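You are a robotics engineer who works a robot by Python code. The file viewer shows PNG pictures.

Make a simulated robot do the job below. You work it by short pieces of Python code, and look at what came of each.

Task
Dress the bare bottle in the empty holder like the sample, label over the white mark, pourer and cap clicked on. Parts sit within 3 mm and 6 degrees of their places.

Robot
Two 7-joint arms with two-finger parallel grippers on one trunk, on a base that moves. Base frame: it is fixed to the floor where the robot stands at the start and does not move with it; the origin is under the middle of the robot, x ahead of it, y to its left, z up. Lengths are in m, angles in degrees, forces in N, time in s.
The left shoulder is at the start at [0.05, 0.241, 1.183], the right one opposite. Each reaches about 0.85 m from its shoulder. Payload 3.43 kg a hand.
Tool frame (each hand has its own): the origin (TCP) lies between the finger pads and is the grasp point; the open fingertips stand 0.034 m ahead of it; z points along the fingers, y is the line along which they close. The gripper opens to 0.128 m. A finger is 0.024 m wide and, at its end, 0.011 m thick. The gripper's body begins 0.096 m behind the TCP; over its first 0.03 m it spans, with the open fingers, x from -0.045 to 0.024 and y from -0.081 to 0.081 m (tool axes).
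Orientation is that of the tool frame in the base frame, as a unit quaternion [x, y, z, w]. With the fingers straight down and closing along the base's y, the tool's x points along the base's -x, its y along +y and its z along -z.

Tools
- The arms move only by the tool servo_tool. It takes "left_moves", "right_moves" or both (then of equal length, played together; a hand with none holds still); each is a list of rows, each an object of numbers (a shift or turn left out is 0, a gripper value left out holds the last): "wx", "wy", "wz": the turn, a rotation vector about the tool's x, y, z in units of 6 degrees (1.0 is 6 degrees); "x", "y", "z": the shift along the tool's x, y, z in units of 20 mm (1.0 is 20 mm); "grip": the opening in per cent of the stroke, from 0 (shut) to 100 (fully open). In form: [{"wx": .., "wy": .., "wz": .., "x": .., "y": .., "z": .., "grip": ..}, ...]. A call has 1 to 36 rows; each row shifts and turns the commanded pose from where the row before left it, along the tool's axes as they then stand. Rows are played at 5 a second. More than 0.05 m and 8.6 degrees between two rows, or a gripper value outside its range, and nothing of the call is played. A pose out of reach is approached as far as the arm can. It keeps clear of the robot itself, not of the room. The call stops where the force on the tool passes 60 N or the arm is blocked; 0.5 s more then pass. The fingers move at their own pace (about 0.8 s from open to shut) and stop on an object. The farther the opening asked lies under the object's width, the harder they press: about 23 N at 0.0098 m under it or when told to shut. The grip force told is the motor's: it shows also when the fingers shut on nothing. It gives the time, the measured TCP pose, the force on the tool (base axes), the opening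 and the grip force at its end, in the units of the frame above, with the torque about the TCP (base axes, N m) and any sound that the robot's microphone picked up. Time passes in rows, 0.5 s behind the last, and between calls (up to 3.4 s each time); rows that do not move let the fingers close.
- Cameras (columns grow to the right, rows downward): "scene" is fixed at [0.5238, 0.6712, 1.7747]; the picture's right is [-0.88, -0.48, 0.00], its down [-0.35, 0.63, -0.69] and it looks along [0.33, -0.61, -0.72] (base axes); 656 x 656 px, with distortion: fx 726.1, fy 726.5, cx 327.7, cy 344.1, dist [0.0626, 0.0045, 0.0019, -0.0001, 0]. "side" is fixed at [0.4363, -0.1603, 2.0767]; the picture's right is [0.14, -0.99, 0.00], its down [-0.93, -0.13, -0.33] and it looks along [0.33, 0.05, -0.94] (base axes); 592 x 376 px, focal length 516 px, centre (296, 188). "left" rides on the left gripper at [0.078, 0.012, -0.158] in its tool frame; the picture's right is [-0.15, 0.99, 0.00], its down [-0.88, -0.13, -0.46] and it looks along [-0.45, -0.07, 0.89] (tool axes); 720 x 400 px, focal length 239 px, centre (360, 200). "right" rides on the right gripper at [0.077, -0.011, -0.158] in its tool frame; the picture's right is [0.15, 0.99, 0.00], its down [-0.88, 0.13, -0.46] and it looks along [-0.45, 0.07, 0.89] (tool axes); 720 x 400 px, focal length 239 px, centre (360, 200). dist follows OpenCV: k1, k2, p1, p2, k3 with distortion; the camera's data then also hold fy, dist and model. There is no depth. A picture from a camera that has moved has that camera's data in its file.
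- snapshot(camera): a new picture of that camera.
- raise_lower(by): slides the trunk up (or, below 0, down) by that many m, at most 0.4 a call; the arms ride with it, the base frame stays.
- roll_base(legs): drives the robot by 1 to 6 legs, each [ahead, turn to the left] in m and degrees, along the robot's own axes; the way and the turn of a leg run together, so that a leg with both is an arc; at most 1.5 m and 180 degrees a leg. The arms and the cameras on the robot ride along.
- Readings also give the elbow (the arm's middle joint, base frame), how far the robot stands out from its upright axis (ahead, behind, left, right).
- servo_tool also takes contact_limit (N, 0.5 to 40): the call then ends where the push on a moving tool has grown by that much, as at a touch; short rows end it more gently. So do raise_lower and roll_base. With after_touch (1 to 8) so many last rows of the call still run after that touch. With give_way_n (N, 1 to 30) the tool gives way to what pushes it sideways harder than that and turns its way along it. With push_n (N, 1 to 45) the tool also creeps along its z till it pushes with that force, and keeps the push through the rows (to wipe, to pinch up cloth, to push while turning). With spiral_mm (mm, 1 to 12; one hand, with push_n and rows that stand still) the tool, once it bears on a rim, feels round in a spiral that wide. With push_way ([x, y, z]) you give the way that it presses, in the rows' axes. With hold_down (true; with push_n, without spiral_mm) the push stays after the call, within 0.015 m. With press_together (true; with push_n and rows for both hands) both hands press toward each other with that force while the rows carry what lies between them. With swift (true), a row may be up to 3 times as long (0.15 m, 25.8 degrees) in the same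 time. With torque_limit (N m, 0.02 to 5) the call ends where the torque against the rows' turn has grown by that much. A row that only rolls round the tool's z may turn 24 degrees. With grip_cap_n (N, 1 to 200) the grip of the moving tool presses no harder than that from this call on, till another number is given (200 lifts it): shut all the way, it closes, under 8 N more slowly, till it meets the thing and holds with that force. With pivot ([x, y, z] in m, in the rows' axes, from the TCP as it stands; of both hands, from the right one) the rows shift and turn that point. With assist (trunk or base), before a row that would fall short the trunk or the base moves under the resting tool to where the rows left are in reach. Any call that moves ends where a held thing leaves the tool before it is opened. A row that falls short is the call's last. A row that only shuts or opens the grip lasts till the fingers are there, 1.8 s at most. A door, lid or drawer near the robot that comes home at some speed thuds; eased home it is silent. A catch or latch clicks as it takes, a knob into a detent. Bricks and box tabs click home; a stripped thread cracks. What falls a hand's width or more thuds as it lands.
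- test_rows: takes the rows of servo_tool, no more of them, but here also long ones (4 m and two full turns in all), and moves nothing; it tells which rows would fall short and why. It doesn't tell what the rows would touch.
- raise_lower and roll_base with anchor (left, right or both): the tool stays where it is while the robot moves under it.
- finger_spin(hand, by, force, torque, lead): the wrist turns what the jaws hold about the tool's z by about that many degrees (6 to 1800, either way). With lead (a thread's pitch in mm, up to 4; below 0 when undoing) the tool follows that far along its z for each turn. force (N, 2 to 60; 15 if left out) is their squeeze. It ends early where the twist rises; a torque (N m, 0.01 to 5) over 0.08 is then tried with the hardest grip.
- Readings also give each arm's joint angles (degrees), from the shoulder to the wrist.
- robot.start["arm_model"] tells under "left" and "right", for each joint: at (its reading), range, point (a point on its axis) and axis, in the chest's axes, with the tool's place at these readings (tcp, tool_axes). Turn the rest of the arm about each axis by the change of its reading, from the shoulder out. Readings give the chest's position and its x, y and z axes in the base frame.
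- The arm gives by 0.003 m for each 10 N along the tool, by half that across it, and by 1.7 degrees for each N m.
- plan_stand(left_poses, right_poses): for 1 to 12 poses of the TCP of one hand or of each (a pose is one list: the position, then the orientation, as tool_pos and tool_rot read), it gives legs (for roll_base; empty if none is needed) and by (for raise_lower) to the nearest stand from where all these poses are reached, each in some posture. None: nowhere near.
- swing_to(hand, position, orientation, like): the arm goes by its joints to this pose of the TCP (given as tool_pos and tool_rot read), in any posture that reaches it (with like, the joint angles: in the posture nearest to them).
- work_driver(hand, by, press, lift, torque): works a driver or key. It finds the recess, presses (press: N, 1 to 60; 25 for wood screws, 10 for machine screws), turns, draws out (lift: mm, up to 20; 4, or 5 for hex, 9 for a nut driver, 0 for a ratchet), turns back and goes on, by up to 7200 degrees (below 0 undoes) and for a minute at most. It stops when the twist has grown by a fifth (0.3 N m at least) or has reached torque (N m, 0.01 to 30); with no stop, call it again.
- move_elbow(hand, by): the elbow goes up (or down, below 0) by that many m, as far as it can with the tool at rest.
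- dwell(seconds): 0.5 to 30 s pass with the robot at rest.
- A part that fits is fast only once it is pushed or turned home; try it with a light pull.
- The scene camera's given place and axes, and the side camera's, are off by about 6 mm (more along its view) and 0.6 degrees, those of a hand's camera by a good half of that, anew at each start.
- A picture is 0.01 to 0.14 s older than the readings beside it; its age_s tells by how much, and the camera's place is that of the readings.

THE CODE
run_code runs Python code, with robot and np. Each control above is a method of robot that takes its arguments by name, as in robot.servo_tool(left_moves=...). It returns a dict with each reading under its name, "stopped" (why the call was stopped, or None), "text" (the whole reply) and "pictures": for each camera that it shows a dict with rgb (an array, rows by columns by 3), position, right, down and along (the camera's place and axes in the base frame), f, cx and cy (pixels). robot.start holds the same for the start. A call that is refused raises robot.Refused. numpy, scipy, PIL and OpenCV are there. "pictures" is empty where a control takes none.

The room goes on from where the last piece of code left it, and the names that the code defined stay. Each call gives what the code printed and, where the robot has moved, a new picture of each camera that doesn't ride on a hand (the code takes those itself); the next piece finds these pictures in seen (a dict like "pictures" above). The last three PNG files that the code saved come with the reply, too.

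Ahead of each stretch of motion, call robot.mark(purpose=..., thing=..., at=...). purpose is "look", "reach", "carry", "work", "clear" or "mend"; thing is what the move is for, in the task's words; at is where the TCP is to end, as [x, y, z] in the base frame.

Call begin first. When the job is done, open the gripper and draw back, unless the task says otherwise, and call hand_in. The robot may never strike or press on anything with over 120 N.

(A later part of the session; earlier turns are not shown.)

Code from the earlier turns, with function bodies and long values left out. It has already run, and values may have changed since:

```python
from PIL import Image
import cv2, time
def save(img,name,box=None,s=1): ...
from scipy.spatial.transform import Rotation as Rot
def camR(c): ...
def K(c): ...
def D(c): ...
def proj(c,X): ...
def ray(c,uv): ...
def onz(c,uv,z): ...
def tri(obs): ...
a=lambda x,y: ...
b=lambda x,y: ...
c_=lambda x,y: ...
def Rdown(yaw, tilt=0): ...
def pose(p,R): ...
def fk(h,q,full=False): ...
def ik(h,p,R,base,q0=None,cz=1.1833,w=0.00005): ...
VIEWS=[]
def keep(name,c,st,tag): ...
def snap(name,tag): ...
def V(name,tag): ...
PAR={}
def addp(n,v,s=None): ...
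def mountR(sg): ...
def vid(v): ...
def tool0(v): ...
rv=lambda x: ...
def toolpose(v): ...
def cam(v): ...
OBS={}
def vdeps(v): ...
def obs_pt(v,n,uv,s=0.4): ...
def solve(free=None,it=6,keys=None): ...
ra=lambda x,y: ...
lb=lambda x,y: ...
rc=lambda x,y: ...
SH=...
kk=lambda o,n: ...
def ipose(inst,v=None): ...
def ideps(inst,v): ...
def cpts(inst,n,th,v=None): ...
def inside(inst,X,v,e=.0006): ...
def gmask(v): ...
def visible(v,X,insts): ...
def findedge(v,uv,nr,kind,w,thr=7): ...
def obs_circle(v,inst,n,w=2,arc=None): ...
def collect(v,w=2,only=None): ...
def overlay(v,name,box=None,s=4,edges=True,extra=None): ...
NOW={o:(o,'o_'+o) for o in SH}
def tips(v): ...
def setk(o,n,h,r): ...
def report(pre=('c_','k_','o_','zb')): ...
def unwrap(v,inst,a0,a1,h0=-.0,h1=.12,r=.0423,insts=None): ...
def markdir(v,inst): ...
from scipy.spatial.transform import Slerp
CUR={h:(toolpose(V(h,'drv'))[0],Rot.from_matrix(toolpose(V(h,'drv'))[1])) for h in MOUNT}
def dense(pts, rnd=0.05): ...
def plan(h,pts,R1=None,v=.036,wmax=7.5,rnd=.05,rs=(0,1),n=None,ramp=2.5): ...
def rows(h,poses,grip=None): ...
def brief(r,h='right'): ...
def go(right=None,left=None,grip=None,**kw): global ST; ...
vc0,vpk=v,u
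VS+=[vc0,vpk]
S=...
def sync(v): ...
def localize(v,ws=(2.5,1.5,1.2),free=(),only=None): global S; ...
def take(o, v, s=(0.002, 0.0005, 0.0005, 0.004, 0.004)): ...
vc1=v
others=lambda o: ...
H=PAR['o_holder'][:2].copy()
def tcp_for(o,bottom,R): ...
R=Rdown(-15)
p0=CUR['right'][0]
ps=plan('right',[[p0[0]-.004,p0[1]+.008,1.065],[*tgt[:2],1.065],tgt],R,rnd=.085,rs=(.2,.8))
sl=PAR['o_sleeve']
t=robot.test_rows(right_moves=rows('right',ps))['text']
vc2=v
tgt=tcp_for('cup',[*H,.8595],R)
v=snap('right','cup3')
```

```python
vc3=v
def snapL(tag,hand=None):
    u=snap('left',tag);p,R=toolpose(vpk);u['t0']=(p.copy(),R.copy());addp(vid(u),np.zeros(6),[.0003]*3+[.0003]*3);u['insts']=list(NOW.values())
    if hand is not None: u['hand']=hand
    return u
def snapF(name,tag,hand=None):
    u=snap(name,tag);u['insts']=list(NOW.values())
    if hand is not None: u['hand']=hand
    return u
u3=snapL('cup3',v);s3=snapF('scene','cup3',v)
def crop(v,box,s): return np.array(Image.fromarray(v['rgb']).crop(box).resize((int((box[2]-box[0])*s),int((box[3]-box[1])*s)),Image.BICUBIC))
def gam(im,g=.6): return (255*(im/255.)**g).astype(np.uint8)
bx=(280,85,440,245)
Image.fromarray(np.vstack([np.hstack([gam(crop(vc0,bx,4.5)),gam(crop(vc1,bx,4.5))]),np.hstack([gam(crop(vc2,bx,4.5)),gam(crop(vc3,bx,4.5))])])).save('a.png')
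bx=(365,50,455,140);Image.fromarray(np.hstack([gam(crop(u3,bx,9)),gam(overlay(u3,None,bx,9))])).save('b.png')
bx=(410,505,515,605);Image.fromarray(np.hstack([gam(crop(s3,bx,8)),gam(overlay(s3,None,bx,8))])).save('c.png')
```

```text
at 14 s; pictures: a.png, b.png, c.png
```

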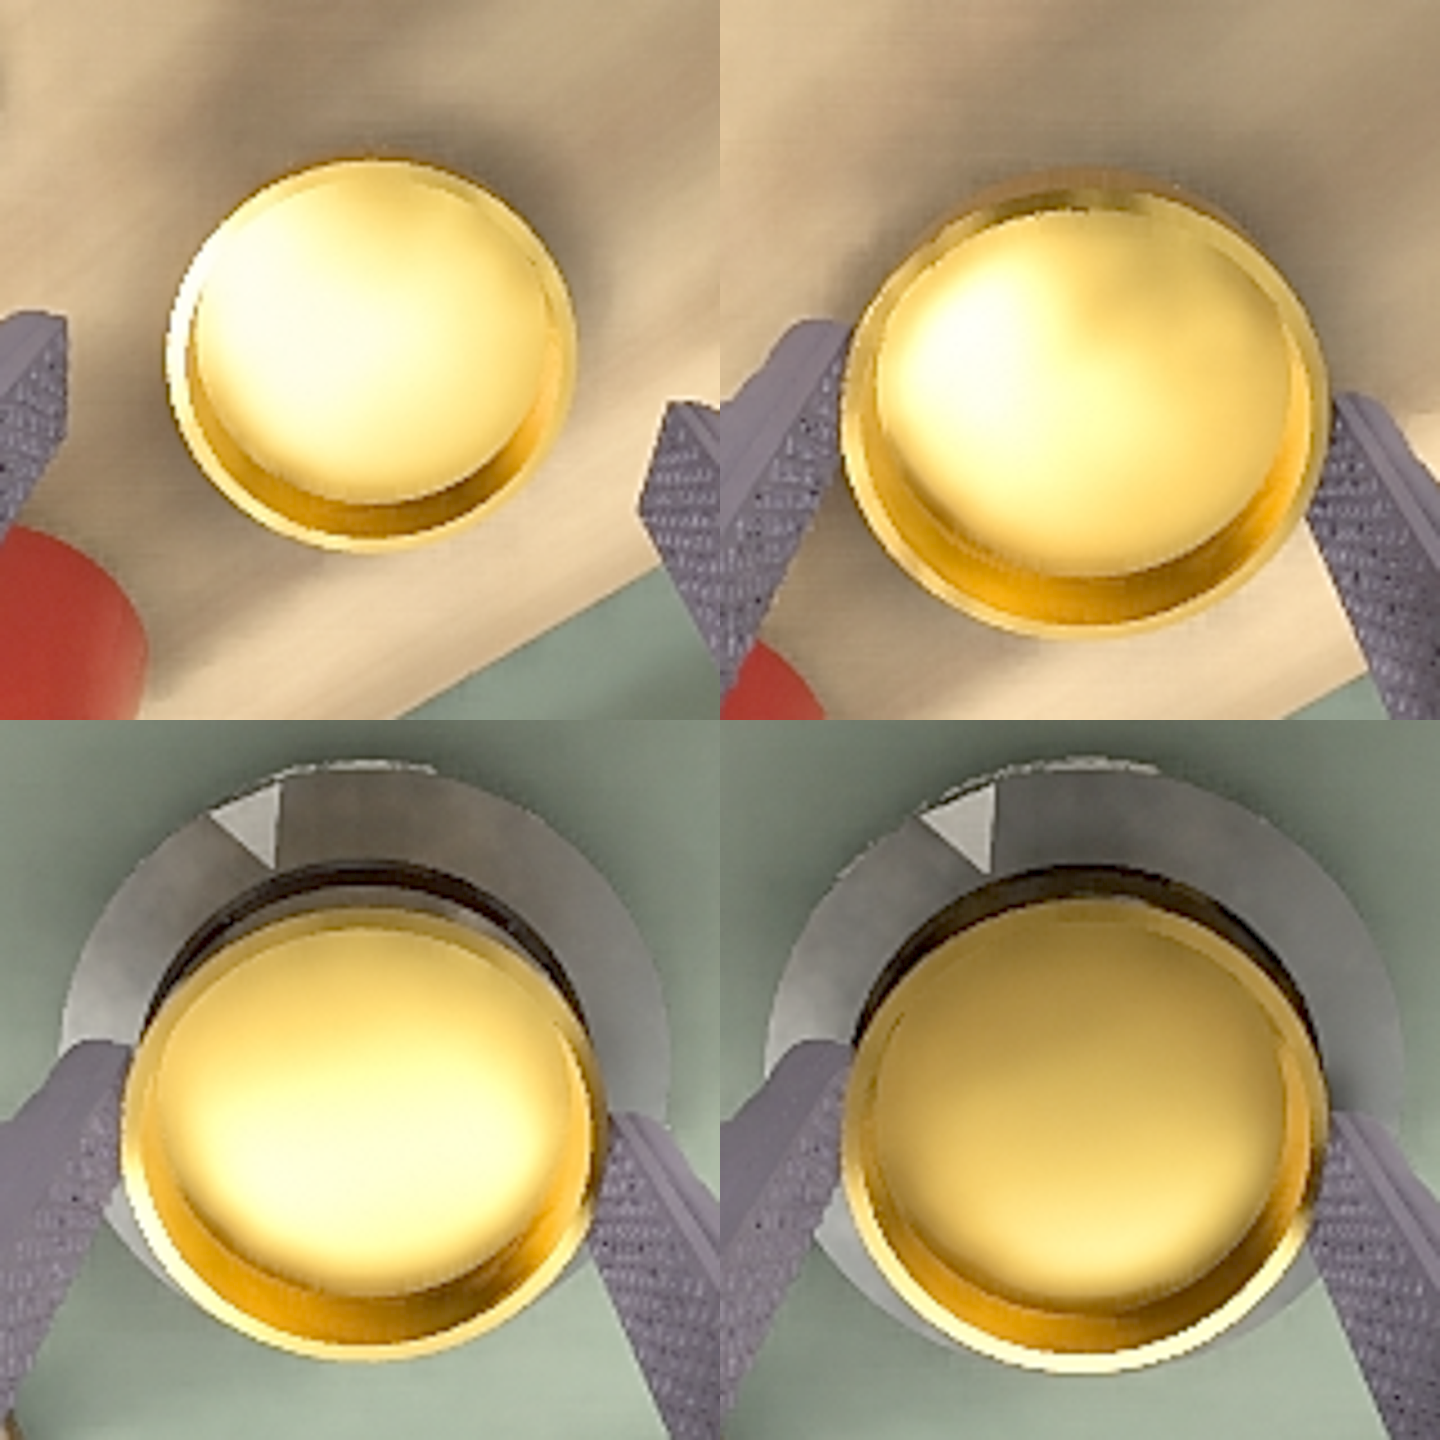

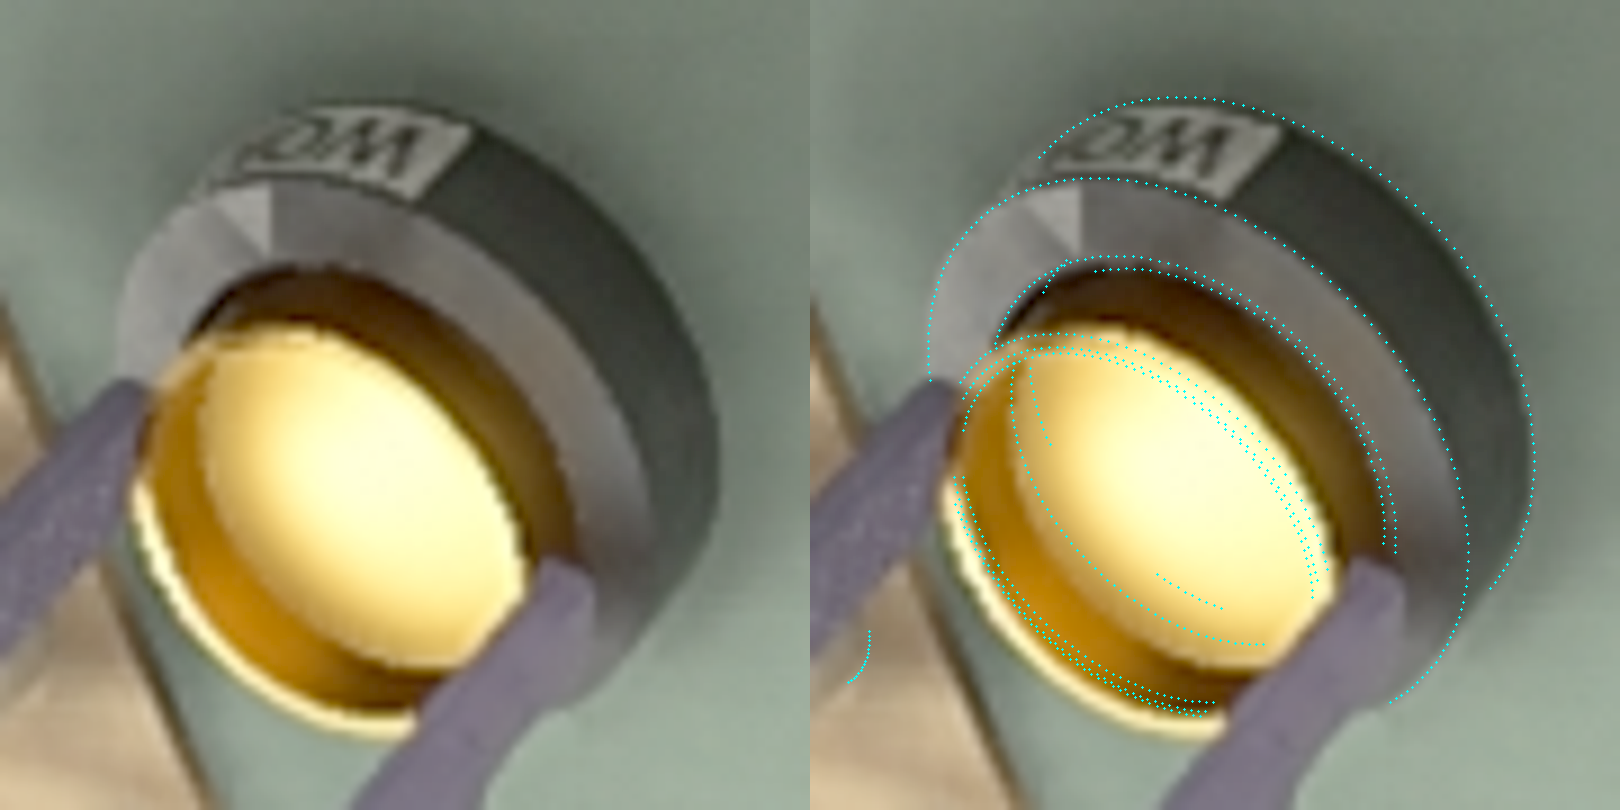

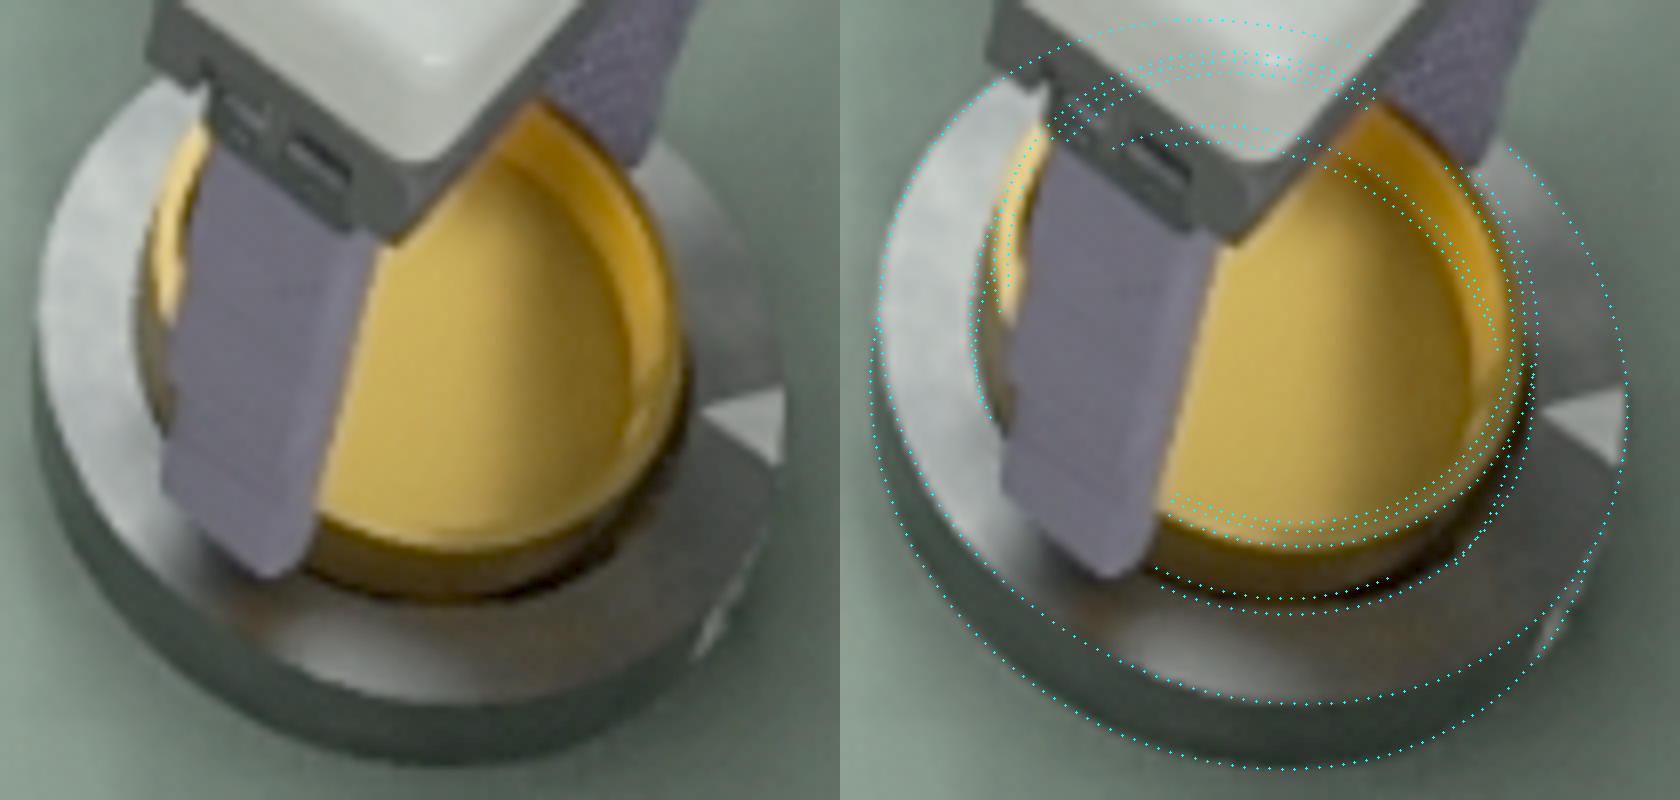

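```python
SH['cup']['top']=(0,0,'e');SH['cup']['in']=(0,0,'e');setk('cup','top',.0215,.0443);setk('cup','in',.0215,.041)
for x in VS+[vc2,vc3]:
    x['skip']=list(x.get('skip',[]))+([('cup','mid')] if x in [] or x['tag'].startswith('cup') else [('cup','top'),('cup','in')])
for x in(vc0,vc1,vc2,vc3):
    for k in list(OBS):
        if k[0]==vid(x) and k[1] in('o_cup','t_cup'): del OBS[k];x['ed'].pop(k,None)
u2=V('left','cup2');p_,R_=toolpose(vpk);u2['t0']=(p_.copy(),R_.copy());addp(vid(u2),np.zeros(6),.0003)
u2['skip']=[('cup','mid'),('cup','in'),('sleeve','mid'),('holder','floor')];vc2['skip']+=[('holder','floor'),('holder','bot')]
VS+=[vc2,u2]
for w in(1.5,1.2,1.0):
    for x in VS:
        for k in list(x.get('ed',{})): OBS.pop(k,None)
        x['ed']={};collect(x,w)
    S=solve(it=3,keys=[k for k in OBS if k[0]!=vid(vc3)])
report(('c_r','o_cup','o_holder','zb','k_cup','k_holder','t_cup','v_right'))
print('cup2 bottom',ipose(NOW['cup'],vc2)[0])
addp('t_cupb',PAR['t_cup']+[-.0014,0,0,0,-.08],[.002,.0005,.002,.005,.2]);NOW['cup']=('cup','t_cupb')
for x in(vc3,u3): x['insts']=list(NOW.values())
u3['skip']=u2['skip']+[('holder','in'),('cup','bot')];vc3['skip']+=[('holder','floor'),('holder','bot'),('cup','bot')]
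for k in list(vc3['ed']): OBS.pop(k,None)
vc3['ed']={}
for w in(2,1.5,1.2):
    collect(vc3,w);collect(u3,w);S=solve(free=[vid(vc3),vid(u3),'t_cupb'])
p,Rm=ipose(NOW['cup'],vc3);print('t_cupb',PAR['t_cupb'],'bottom',p,'axis',Rm[:,2],'tool',toolpose(vc3)[0],'holder',PAR['o_holder'])
bx=(280,85,440,245);Image.fromarray(np.vstack([np.hstack([gam(overlay(vc0,None,bx,4.5)),gam(overlay(vc1,None,bx,4.5))]),np.hstack([gam(overlay(vc2,None,bx,4.5)),gam(overlay(vc3,None,bx,4.5))])])).save('a.png')
bx=(365,50,455,140);Image.fromarray(np.hstack([gam(overlay(u2,None,bx,9)),gam(overlay(u3,None,bx,9))])).save('b.png')
```

```text
c_right [-4.2 -1.8  1.5 -5.7  9.8 -0.2] [0.3 0.2 0.4 0.7 0.7 0.9]
v_right_drv [ 1.7  0.6  0.5  1.1 -2.2  0.5] [0.3 0.3 0.3 0.7 0.8 0.7]
v_right_start [-0.1 -0.   0.2  0.2  0.  -0.2] [0.5 0.5 0.5 1.1 1.2 1.1]
zb [859.2] [0.4]
k_holder_bot [-0.  61.6] [0.  0.1]
k_holder_top [24.2 62. ] [0.2 0.1]
k_holder_in [23.8 46.7] [0.2 0.1]
k_holder_floor [12.6 44.8] [0.3 0.1]
k_cup_bot [-0.  43.9] [0.  0.1]
k_cup_top [21.1 44.1] [0.2 0.1]
k_cup_in [21.  40.6] [0.2 0.1]
k_cup_floor [ 1.8 40.7] [0.2 0.1]
o_cup [ 745.8 -169.1] [0.4 0.3]
o_holder [595.6 150.3 850.1] [0.4 0.2 0.4]
k_cup_mid [20.8 42.2] [0.2 0.1]
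v_right_cup0 [-0.9 -0.1 -0.8  0.6  0.1 -0.3] [0.3 0.3 0.3 0.7 0.8 0.6]
v_right_cup1 [ 0.2  0.1 -0.5  0.6 -0.6 -0.6] [0.3 0.3 0.3 0.7 0.8 0.6]
t_cup [-0.  -0.  45.3  4.7  4.3] [0.3 0.1 0.3 1.8 2.1]
v_right_cup2 [-0.5 -0.1  0.1 -1.   2.6  0. ] [0.2 0.2 0.3 0.7 0.9 0.6]
cup2 bottom [0.5964 0.15   0.8823]
t_cupb [-0.0021 -0.0001  0.0454  0.01   -0.116 ] bottom [0.5989 0.1493 0.8719] axis [-0.1099  0.0405  0.9931] tool [0.5969 0.15   0.9173] holder [0.5956 0.1503 0.8501]
at 14 s; pictures: a.png, b.png
```

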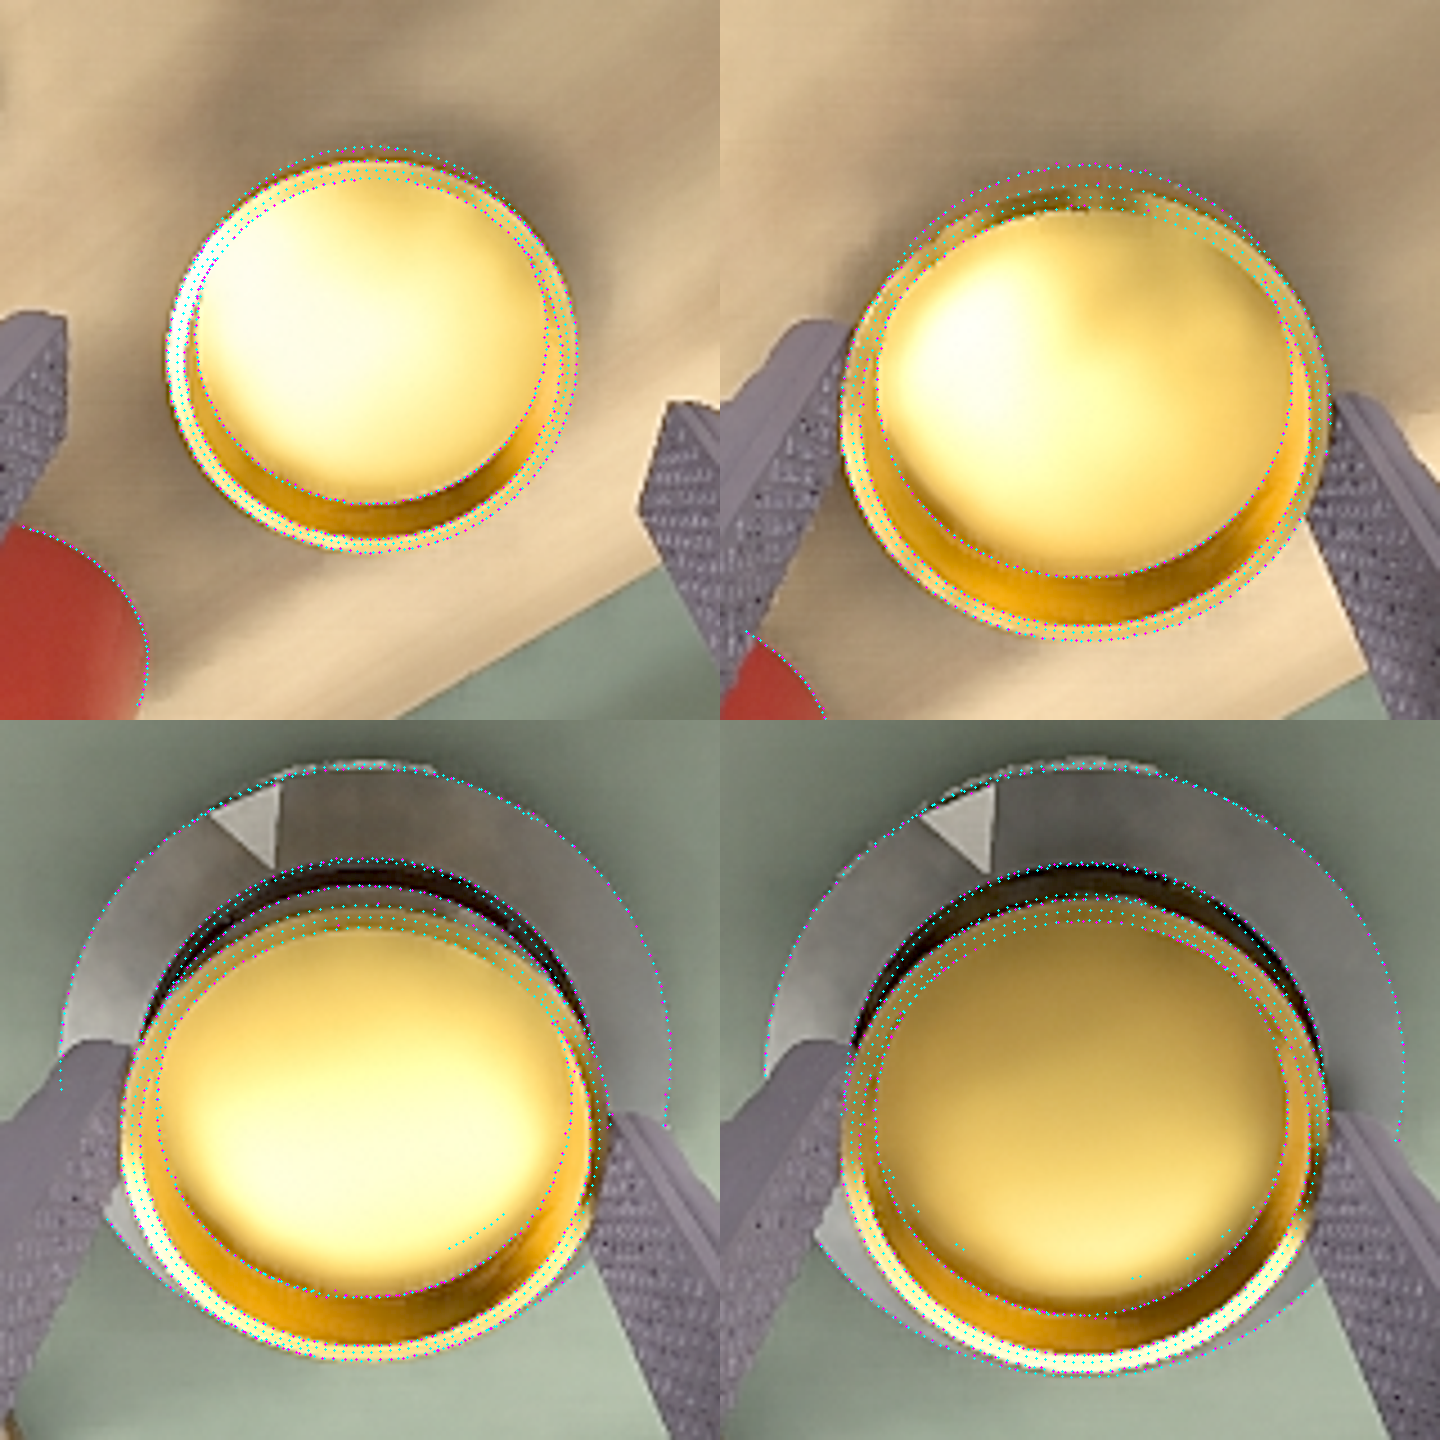

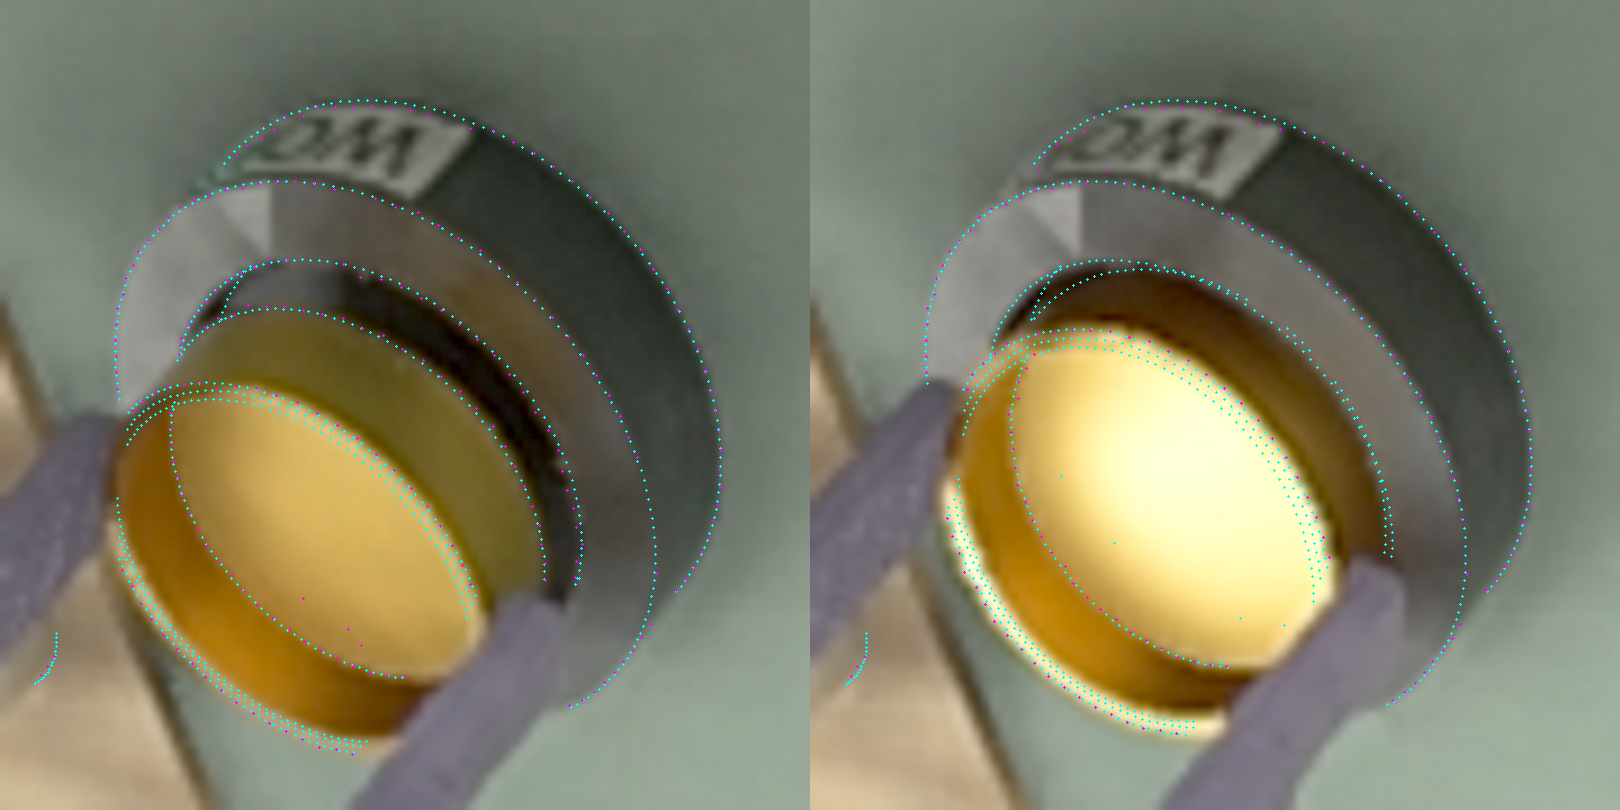

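```python
sync(vc3)
def upright(o,R):
    p=PAR[NOW[o][1]];ax=R.apply(rv([p[3],p[4],0])@[0,0,-1.]);w=np.cross(ax,[0,0,1.]);return Rot.from_rotvec(w/np.linalg.norm(w)*np.arcsin(np.linalg.norm(w)))*R
Ra=CUR['right'][1];Rb=upright('cup',Ra);sl_=Slerp([0,1],Rot.concatenate([Ra,Rb]));H=PAR['o_holder'][:2].copy()
ps=[(tcp_for('cup',[H[0]+dx,H[1]-dx*.3,z],sl_(a)),sl_(a)) for dx,z,a in[(.0012,.8725,.1),(0,.8725,.3),(0,.872,.65),(0,.871,1),(0,.869,1),(0,.867,1),(0,.865,1),(0,.8642,1)]]
robot.mark(purpose='mend',thing='base cup',at=[*map(float,ps[-1][0])])
go(ps,contact_limit=5)
v=snap('right','cup4');v['insts']=list(NOW.values());v['skip']=vc3['skip'];localize(v,(1.5,1.2),only=['holder','sleeve']);print('cup bottom',ipose(NOW['cup'],v));overlay(v,'a.png',(240,60,480,250),5)
u=snapL('cup4',v);overlay(u,'b.png',(365,50,455,140),9)
```

```text
t 16.2 pos [0.5996, 0.15, 0.9095] err mm [ 1.1  0.9 -0.1] rot err [ 0.12 -0.34 -0.03] F [0.6, 0.0, -0.1] T [-0.03, -0.03, 0.02] w 0.0867 gf 22.7 q [88.2, 16.9, -94.6, 87.8, -85.5, 82.6, -76.4]
    ["right joints allow a turn about the tool's z of: [250.0, -90.0]", 'chest position: [0.1677, 0.0286, 1.1844]', 'stops so far: 1']
tool [0.5982 0.1498 0.9105] -cur [-0.4  0.7  0.9] [ 0.03 -0.23  0.07] sd [0.1 0.1 0.1 1.  0.9 0.6] corr [-0.5  0.   0.9 -0.9  1.7  1.2]
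cup bottom (array([0.5954, 0.151 , 0.8651]), array([[ 0.966 ,  0.2586, -0.004 ],
       [-0.2586,  0.966 , -0.0005],
       [ 0.0038,  0.0015,  1.    ]]))
at 16 s; pictures: scene, side, a.png, b.png
```

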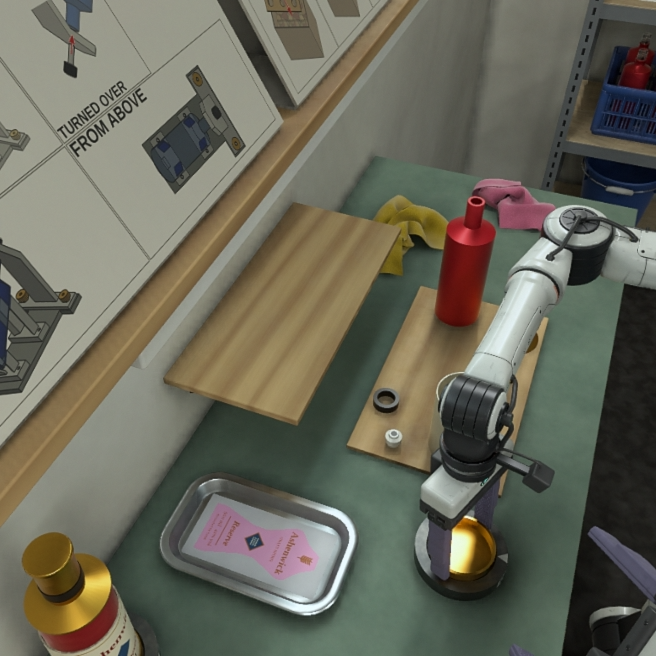

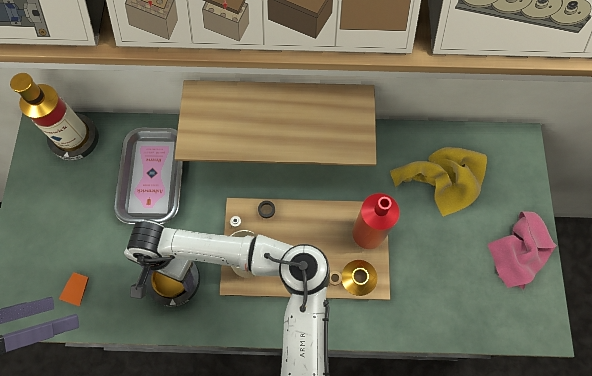

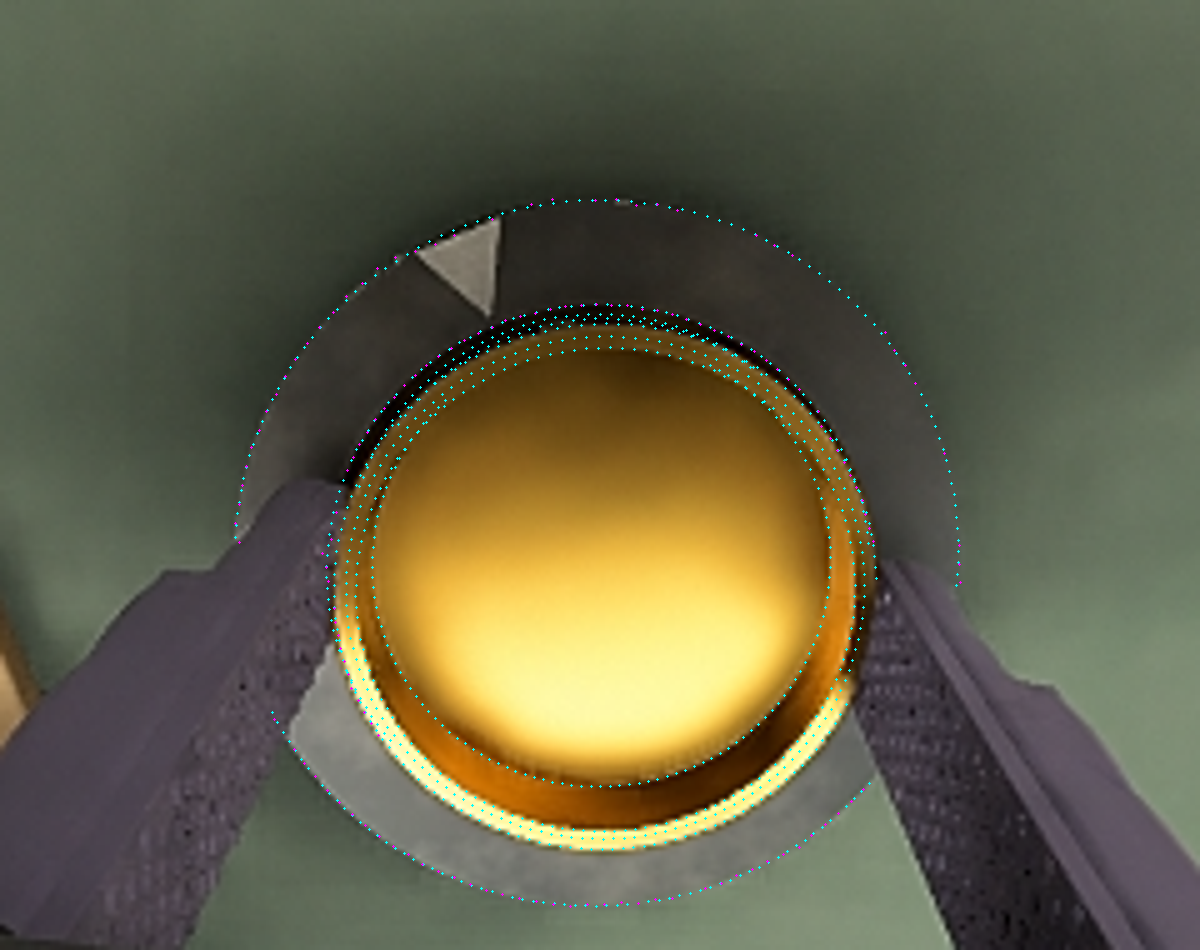

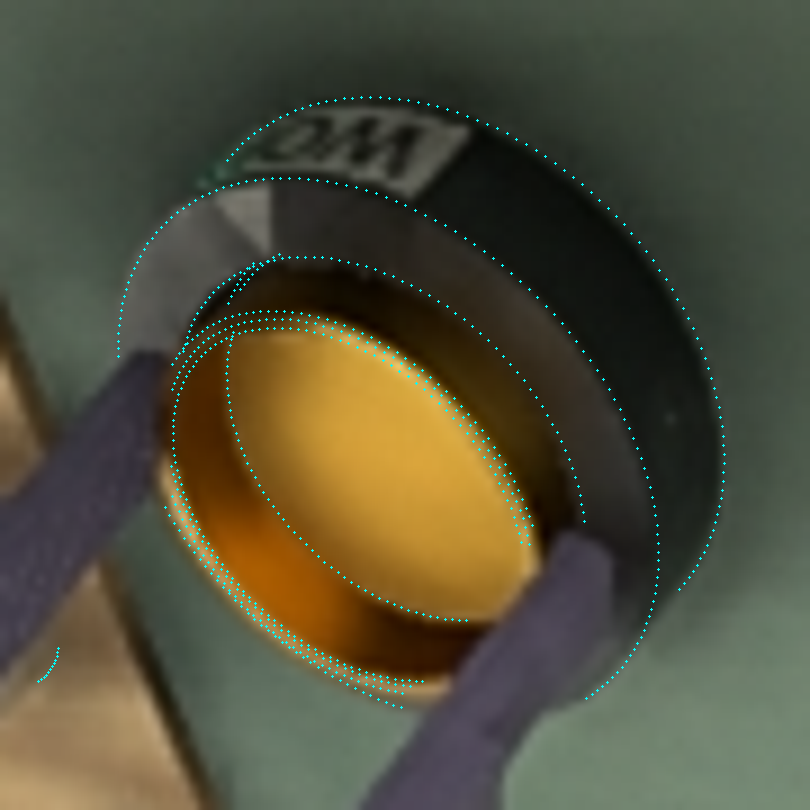

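```python
sync(v);p0=CUR['right'][0].copy();R0_=CUR['right'][1];B=PAR['o_bottle'].copy()
def leave(pts,R1,hold=2,dz=0,**kw):
    p0,R0_=CUR['right'];p1=p0+[0,0,dz];CUR['right']=(p1,R0_);ps=[(p1,R0_)]*hold+plan('right',pts,R1,**kw);CUR['right']=(p0,R0_);return ps
ps=leave([[p0[0],p0[1],1.08],[B[0]-.012,B[1]+.02,1.165],[*B,1.097]],Rdown(-25),hold=2,dz=-.001,rnd=[.11,.05],rs=(.1,.7))
print([(round(np.linalg.norm(p[:2]-PAR['o_sleeve']),3),round(np.linalg.norm(p[:2]-B),3),round(p[2]-.034,3)) for p,_ in ps])
t=robot.test_rows(right_moves=rows('right',ps))['text'];print(t)
```

```text
[(np.float64(0.181), np.float64(0.48), np.float64(0.875)), (np.float64(0.181), np.float64(0.48), np.float64(0.875)), (np.float64(0.181), np.float64(0.48), np.float64(0.89)), (np.float64(0.181), np.float64(0.48), np.float64(0.918)), (np.float64(0.18), np.float64(0.479), np.float64(0.954)), (np.float64(0.173), np.float64(0.472), np.float64(0.989)), (np.float64(0.156), np.float64(0.455), np.float64(1.021)), (np.float64(0.13), np.float64(0.429), np.float64(1.045)), (np.float64(0.097), np.float64(0.397), np.float64(1.06)), (np.float64(0.063), np.float64(0.362), np.float64(1.068)), (np.float64(0.028), np.float64(0.327), np.float64(1.074)), (np.float64(0.009), np.float64(0.291), np.float64(1.081)), (np.float64(0.043), np.float64(0.256), np.float64(1.088)), (np.float64(0.078), np.float64(0.221), np.float64(1.094)), (np.float64(0.113), np.float64(0.186), np.float64(1.101)), (np.float64(0.148), np.float64(0.151), np.float64(1.107)), (np.float64(0.184), np.float64(0.116), np.float64(1.114)), (np.float64(0.219), np.float64(0.081), np.float64(1.12)), (np.float64(0.254), np.float64(0.045), np.float64(1.122)), (np.float64(0.283), np.float64(0.016), np.float64(1.103)), (np.float64(0.295), np.float64(0.005), np.float64(1.077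)), (np.float64(0.299), np.float64(0.0), np.float64(1.063))]
every row is in reach
at 16 s; pictures: scene, side
```

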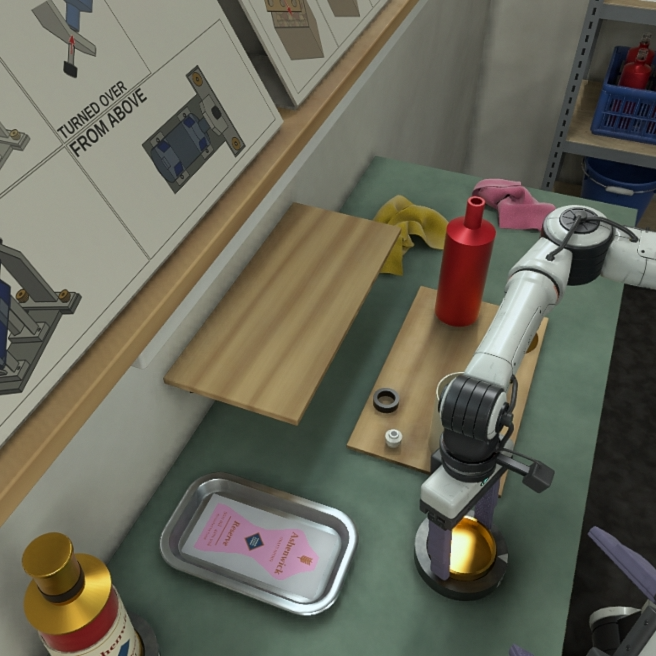

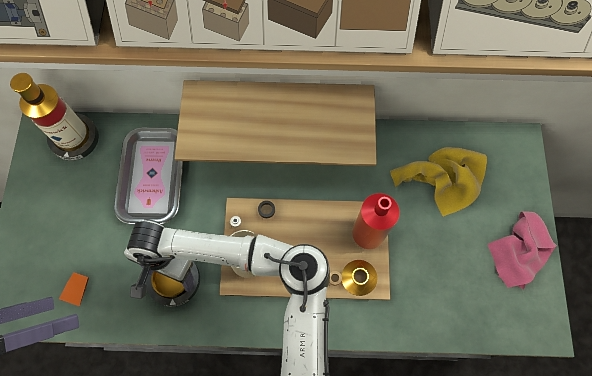

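```python
robot.mark(purpose='clear',thing='base cup',at=[*map(float,ps[0][0])])
go(ps[:2],grip={1:.104})
robot.mark(purpose='reach',thing='bare bottle',at=[*map(float,B),1.095])
go(ps[2:],grip={5:.080})
addp('a_cup',[*H,.8625,0,0],[.001,.001,.002,.05,.05]);NOW['cup']=('cup','a_cup')
v=snap('right','bot0');v['insts']=list(NOW.values());localize(v,only=others('cup'));vb0=v
u=snapL('bot0');s1=snapF('scene','bot0');s2=snapF('side','bot0')
for w in(1.5,1.2):
    for x in(u,s1,s2): x['skip']=[('cup','top'),('cup','in'),('cup','bot'),('holder','floor')];collect(x,w,['cup','holder'])
    S=solve(free=['a_cup',vid(u)])
print(PAR['a_cup'],S['a_cup'])
overlay(v,'a.png',(200,20,560,270),4)
Image.fromarray(np.hstack([overlay(u,None,(365,50,455,140),6),overlay(s1,None,(408,500,516,608),5),overlay(s2,None,(143,248,203,308),9)])).save('b.png')
```

```text
t 17.1 pos [0.5995, 0.15, 0.9096] err mm [1.3 0.2 0.1] rot err [0.02 0.13 0.13] F [1.3, 2.6, 2.5] T [-0.14, 0.01, 0.02] w 0.1034 gf 0.0 q [88.1, 17.0, -94.5, 87.7, -85.4, 82.7, -76.6]
    ["right joints allow a turn about the tool's z of: [250.0, -90.0]", 'chest position: [0.1676, 0.0287, 1.1844]', 'stops so far: 1']
t 21.6 pos [0.7721, -0.2988, 1.095] err mm [ 0.5 -1.3 -2. ] rot err [0.1  0.45 0.04] F [0.5, -0.6, 0.1] T [0.02, -0.03, -0.02] w 0.0793 gf 0.0 q [118.7, 64.9, -104.4, 71.8, -82.0, 105.2, -130.3]
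    ["right joints allow a turn about the tool's z of: [300.0, -40.0]", 'chest position: [0.1677, 0.0286, 1.1846]', 'stops so far: 1']
tool [ 0.7707 -0.2996  1.0942] -cur [-0.9 -2.1 -2.8] [0.08 0.26 0.06] sd [0.1 0.  0.1 0.3 0.3 0.3] corr [-0.7 -0.4 -0.3 -0.9 -2.8  0.9]
[ 0.595   0.1515  0.8634 -0.0046 -0.0092] [0.0001 0.0001 0.0002 0.0029 0.0033]
at 22 s; pictures: scene, side, a.png, b.png
```

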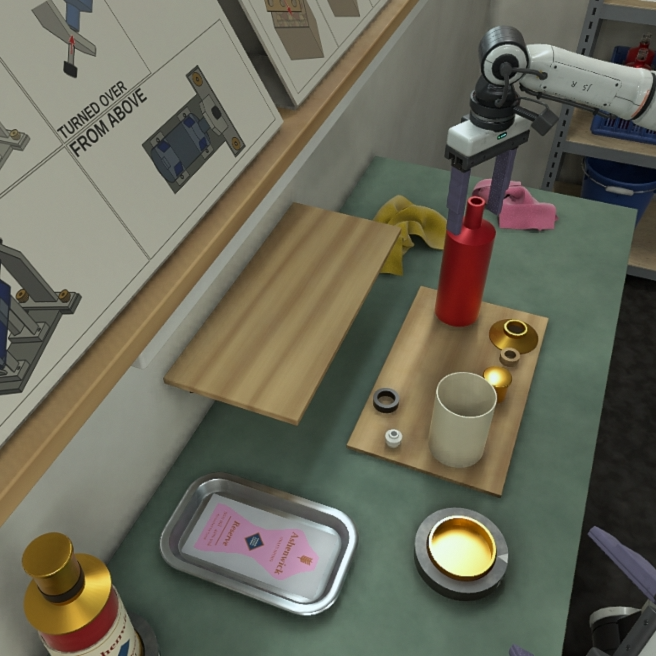

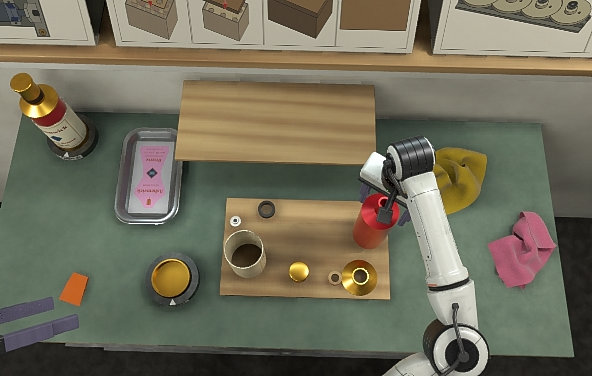

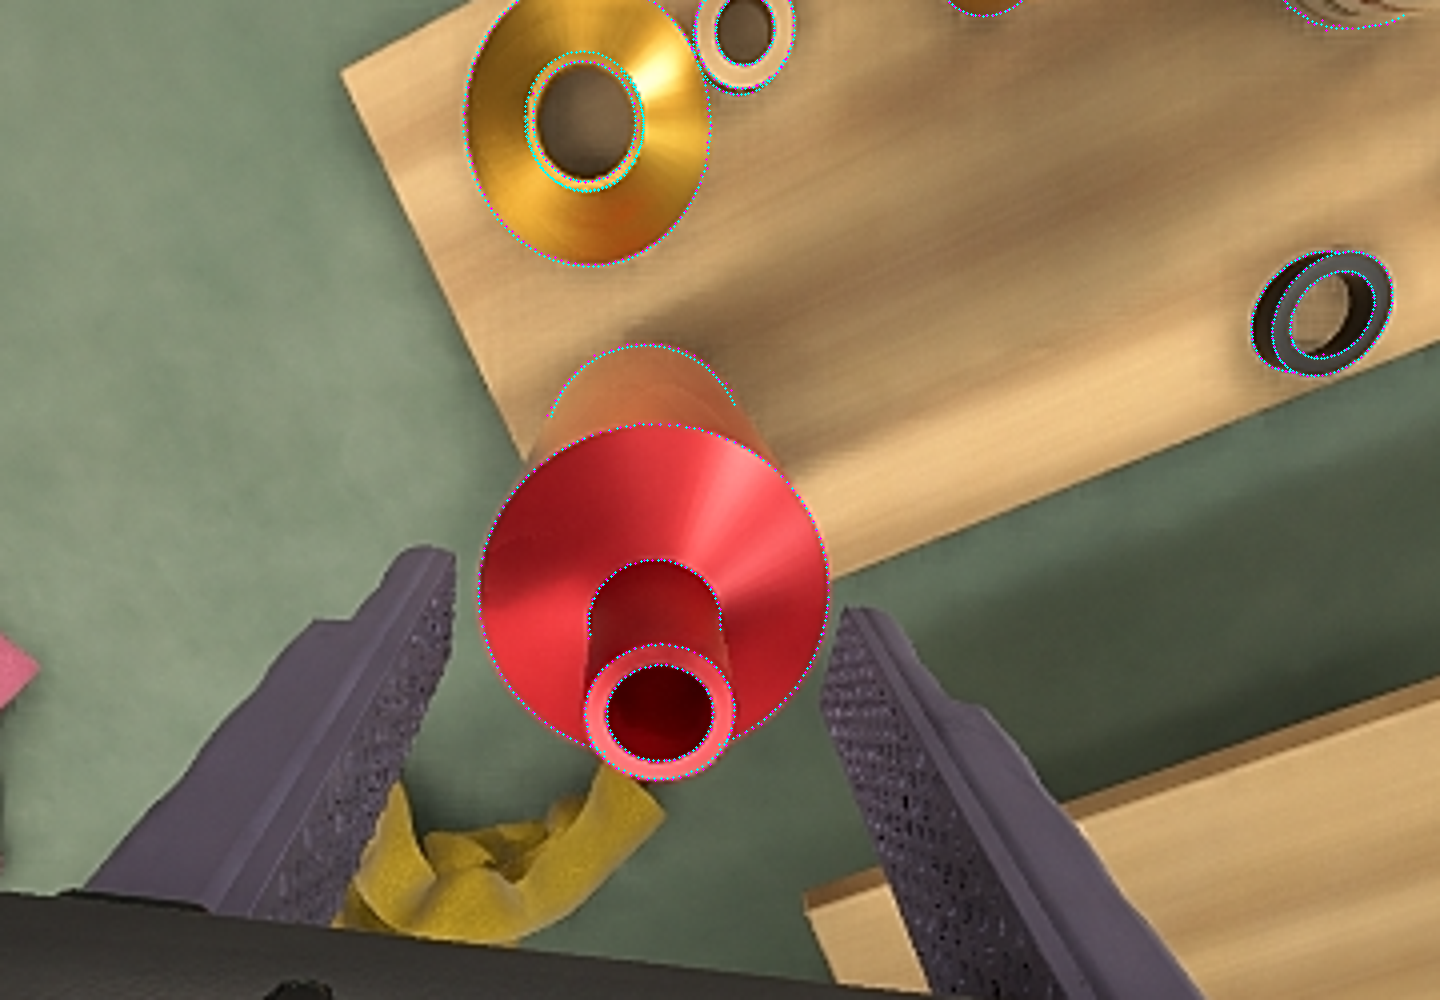

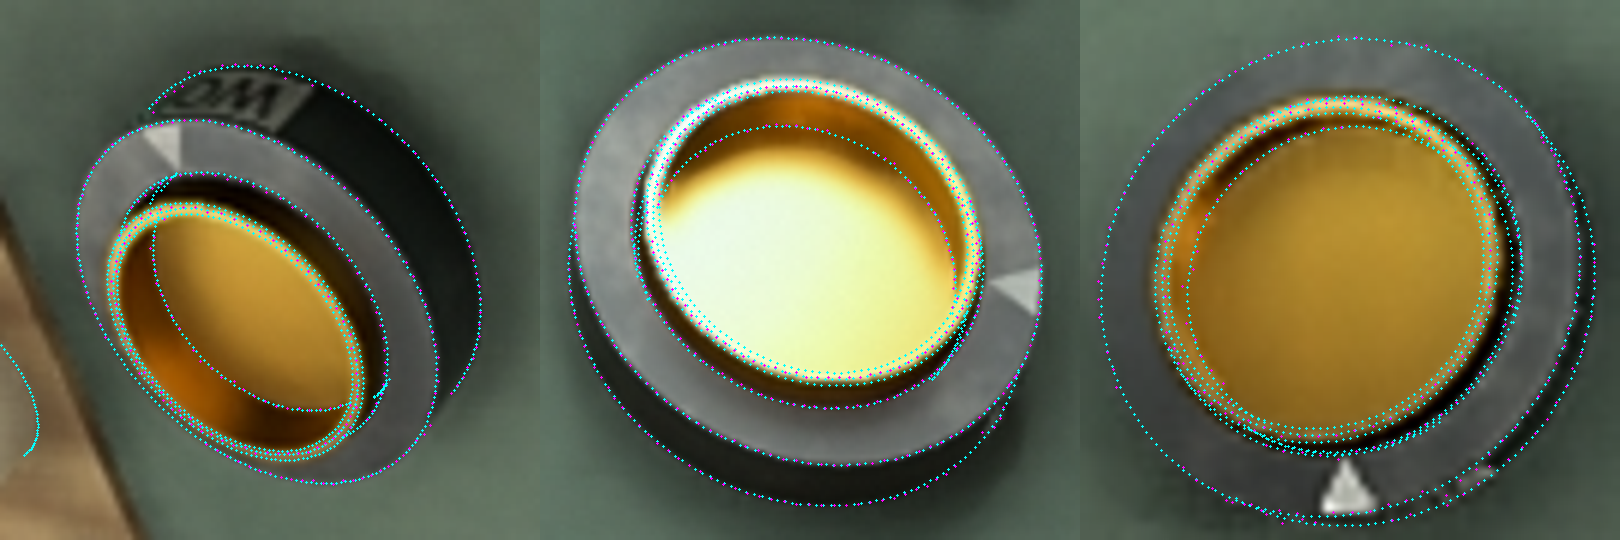

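```python
# straight outlines of the cylinders: (from height, to height, radius parameter)
CYL={'bottle':[(.008,.178,'r_body'),(.200,.236,'r_neck')],'sleeve':[(.004,.116,'r_sleeve')]}
addp('r_body',.0398,.002);addp('r_neck',.0137,.002);addp('r_sleeve',.0425,.002)
def silh(v,inst,hs,rn,sg):
    p,R=ipose(inst,v);c=cam(v);q=R.T@(c['position']-p);r=PAR[rn][0];a=np.arctan2(q[1],q[0])+sg*np.arccos(min(1,r/np.hypot(*q[:2])))
    return p+np.c_[r*np.cos(a)+0*hs,r*np.sin(a)+0*hs,hs]@R.T
def obs_cyl(v,inst,h0,h1,rn,sg,w):
    key=(vid(v),inst[1],rn,sg);OBS.pop(key,None);v.setdefault('ed',{}).pop(key,None);c=cam(v)
    X=silh(v,inst,np.array([h0,h1]),rn,sg)
    if ((X-c['position'])@c['along']).min()<.03: return
    E=proj(c,X);L=np.linalg.norm(E[1]-E[0]);tg=(E[1]-E[0])/L
    hs=np.linspace(h0,h1,int(np.clip(L/2,5,60)));X=silh(v,inst,hs,rn,sg);ok=visible(v,X,[i for i in v['insts'] if i!=inst or rn=='r_neck'])
    if ok.sum()<4: return
    hs=hs[ok];nr=np.tile([tg[1],-tg[0]],(len(hs),1));e,ok,g=findedge(v,proj(c,X[ok]),nr,'e',w)
    if ok.sum()<4: return
    hs,e,nr,s=hs[ok],e[ok],nr[ok],np.hypot(.4,5/g[ok])
    f=lambda:((proj(cam(v),silh(v,inst,hs,rn,sg))-e)*nr).sum(1)/s
    f.c=.8;OBS[key]=(vdeps(v)+ideps(inst,v)+[rn],f);v['ed'][key]=e
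def collect(v,w=2,only=None):
    only=only or v.get('only')
    for inst in v['insts']:
        if only and inst[0] not in only: continue
        for n in SH[inst[0]]:
            if (inst[0],n) not in v.get('skip',()): obs_circle(v,inst,n,w)
        for h0,h1,rn in CYL.get(inst[0],[]):
            if (inst[0],rn) not in v.get('skip',()):
                for sg in(-1,1): obs_cyl(v,inst,h0,h1,rn,sg,w)
def drop(v):
    for k in list(v.get('ed',{})): OBS.pop(k,None)
    v['ed']={}
def ba(ws=(1.2,1.0),views=None):
    global S
    for w in ws:
        for x in (views or VS): drop(x);collect(x,w)
        S=solve(it=3)
for x in VIEWS:
    if not any(x is y for y in VS): drop(x)
addp('a_cup',PAR['a_cup'][:3],.003)
for x in(u,s1,s2): x['only']=['cup','holder','sleeve','ring','pourer','cap']
vb0['skip']=[('cone','mid')]
obs_pt(vb0,'p_bd_nr',(200+341/4,20+74/4),.4)
VS+=[vb0,u,s1,s2];t0=time.time();ba();print(time.time()-t0)
report(('c_r','o_','a_','zb','k_bottle','r_','v_right'))
tp,tR=toolpose(vb0);print('neck in tool',tR.T@(np.r_[PAR['o_bottle'],1.08]-tp))
```

```text
4.996830701828003
c_right [-3.9 -2.1  1.7 -6.5  8.1 -1.2] [0.3 0.2 0.4 0.6 0.6 0.8]
v_right_drv [ 1.8  0.6  0.6  0.5 -1.1  0.6] [0.3 0.3 0.3 0.7 0.7 0.6]
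v_right_start [-0.1 -0.   0.1  0.1  0.1 -0.2] [0.5 0.5 0.5 1.  1.2 1.1]
zb [859.2] [0.3]
k_bottle_bot [ 0.  39.4] [0.  0.1]
k_bottle_sh [183.7  39.9] [0.2 0.1]
k_bottle_n0 [196.4  14.4] [0.2 0.1]
k_bottle_top [241.   13.1] [0.2 0. ]
k_bottle_in [241.    9.4] [0.2 0. ]
o_cup [ 745.9 -168.9] [0.4 0.3]
o_bottle [ 771.8 -297.2] [0.4 0.3]
o_cone [ 660.8 -285.3] [0.4 0.3]
o_ring [794.9 -41.5] [0.4 0.3]
o_cork [ 650.1 -227.5] [0.3 0.3]
o_cap [ 647.9 -142.4] [0.3 0.2]
o_sleeve [665.4 -17.7] [0.3 0.2]
o_pourer [751.3  26.9] [0.3 0.2]
o_holder [595.4 150.3 850.2] [0.3 0.2 0.3]
v_right_cup0 [-0.7  0.  -0.9  1.4  0.5 -0.4] [0.2 0.2 0.2 0.7 0.7 0.6]
v_right_cup1 [ 0.3  0.3 -0.5  1.  -0.6 -0.8] [0.2 0.2 0.2 0.6 0.7 0.6]
v_right_cup2 [-0.6 -0.   0.1 -0.9  2.3 -0.3] [0.2 0.2 0.2 0.6 0.8 0.6]
a_cup [594.7 151.6 863.6] [0.3 0.3 0.4]
v_right_bot0 [-0.4 -0.2 -0.2 -1.  -1.4  0.6] [0.3 0.3 0.3 0.7 0.7 0.6]
r_body [39.5] [0.1]
r_neck [13.6] [0.1]
r_sleeve [42.6] [0.]
neck in tool [0.0001 0.0023 0.0142]
at 22 s; pictures: none, as the robot has not moved
```

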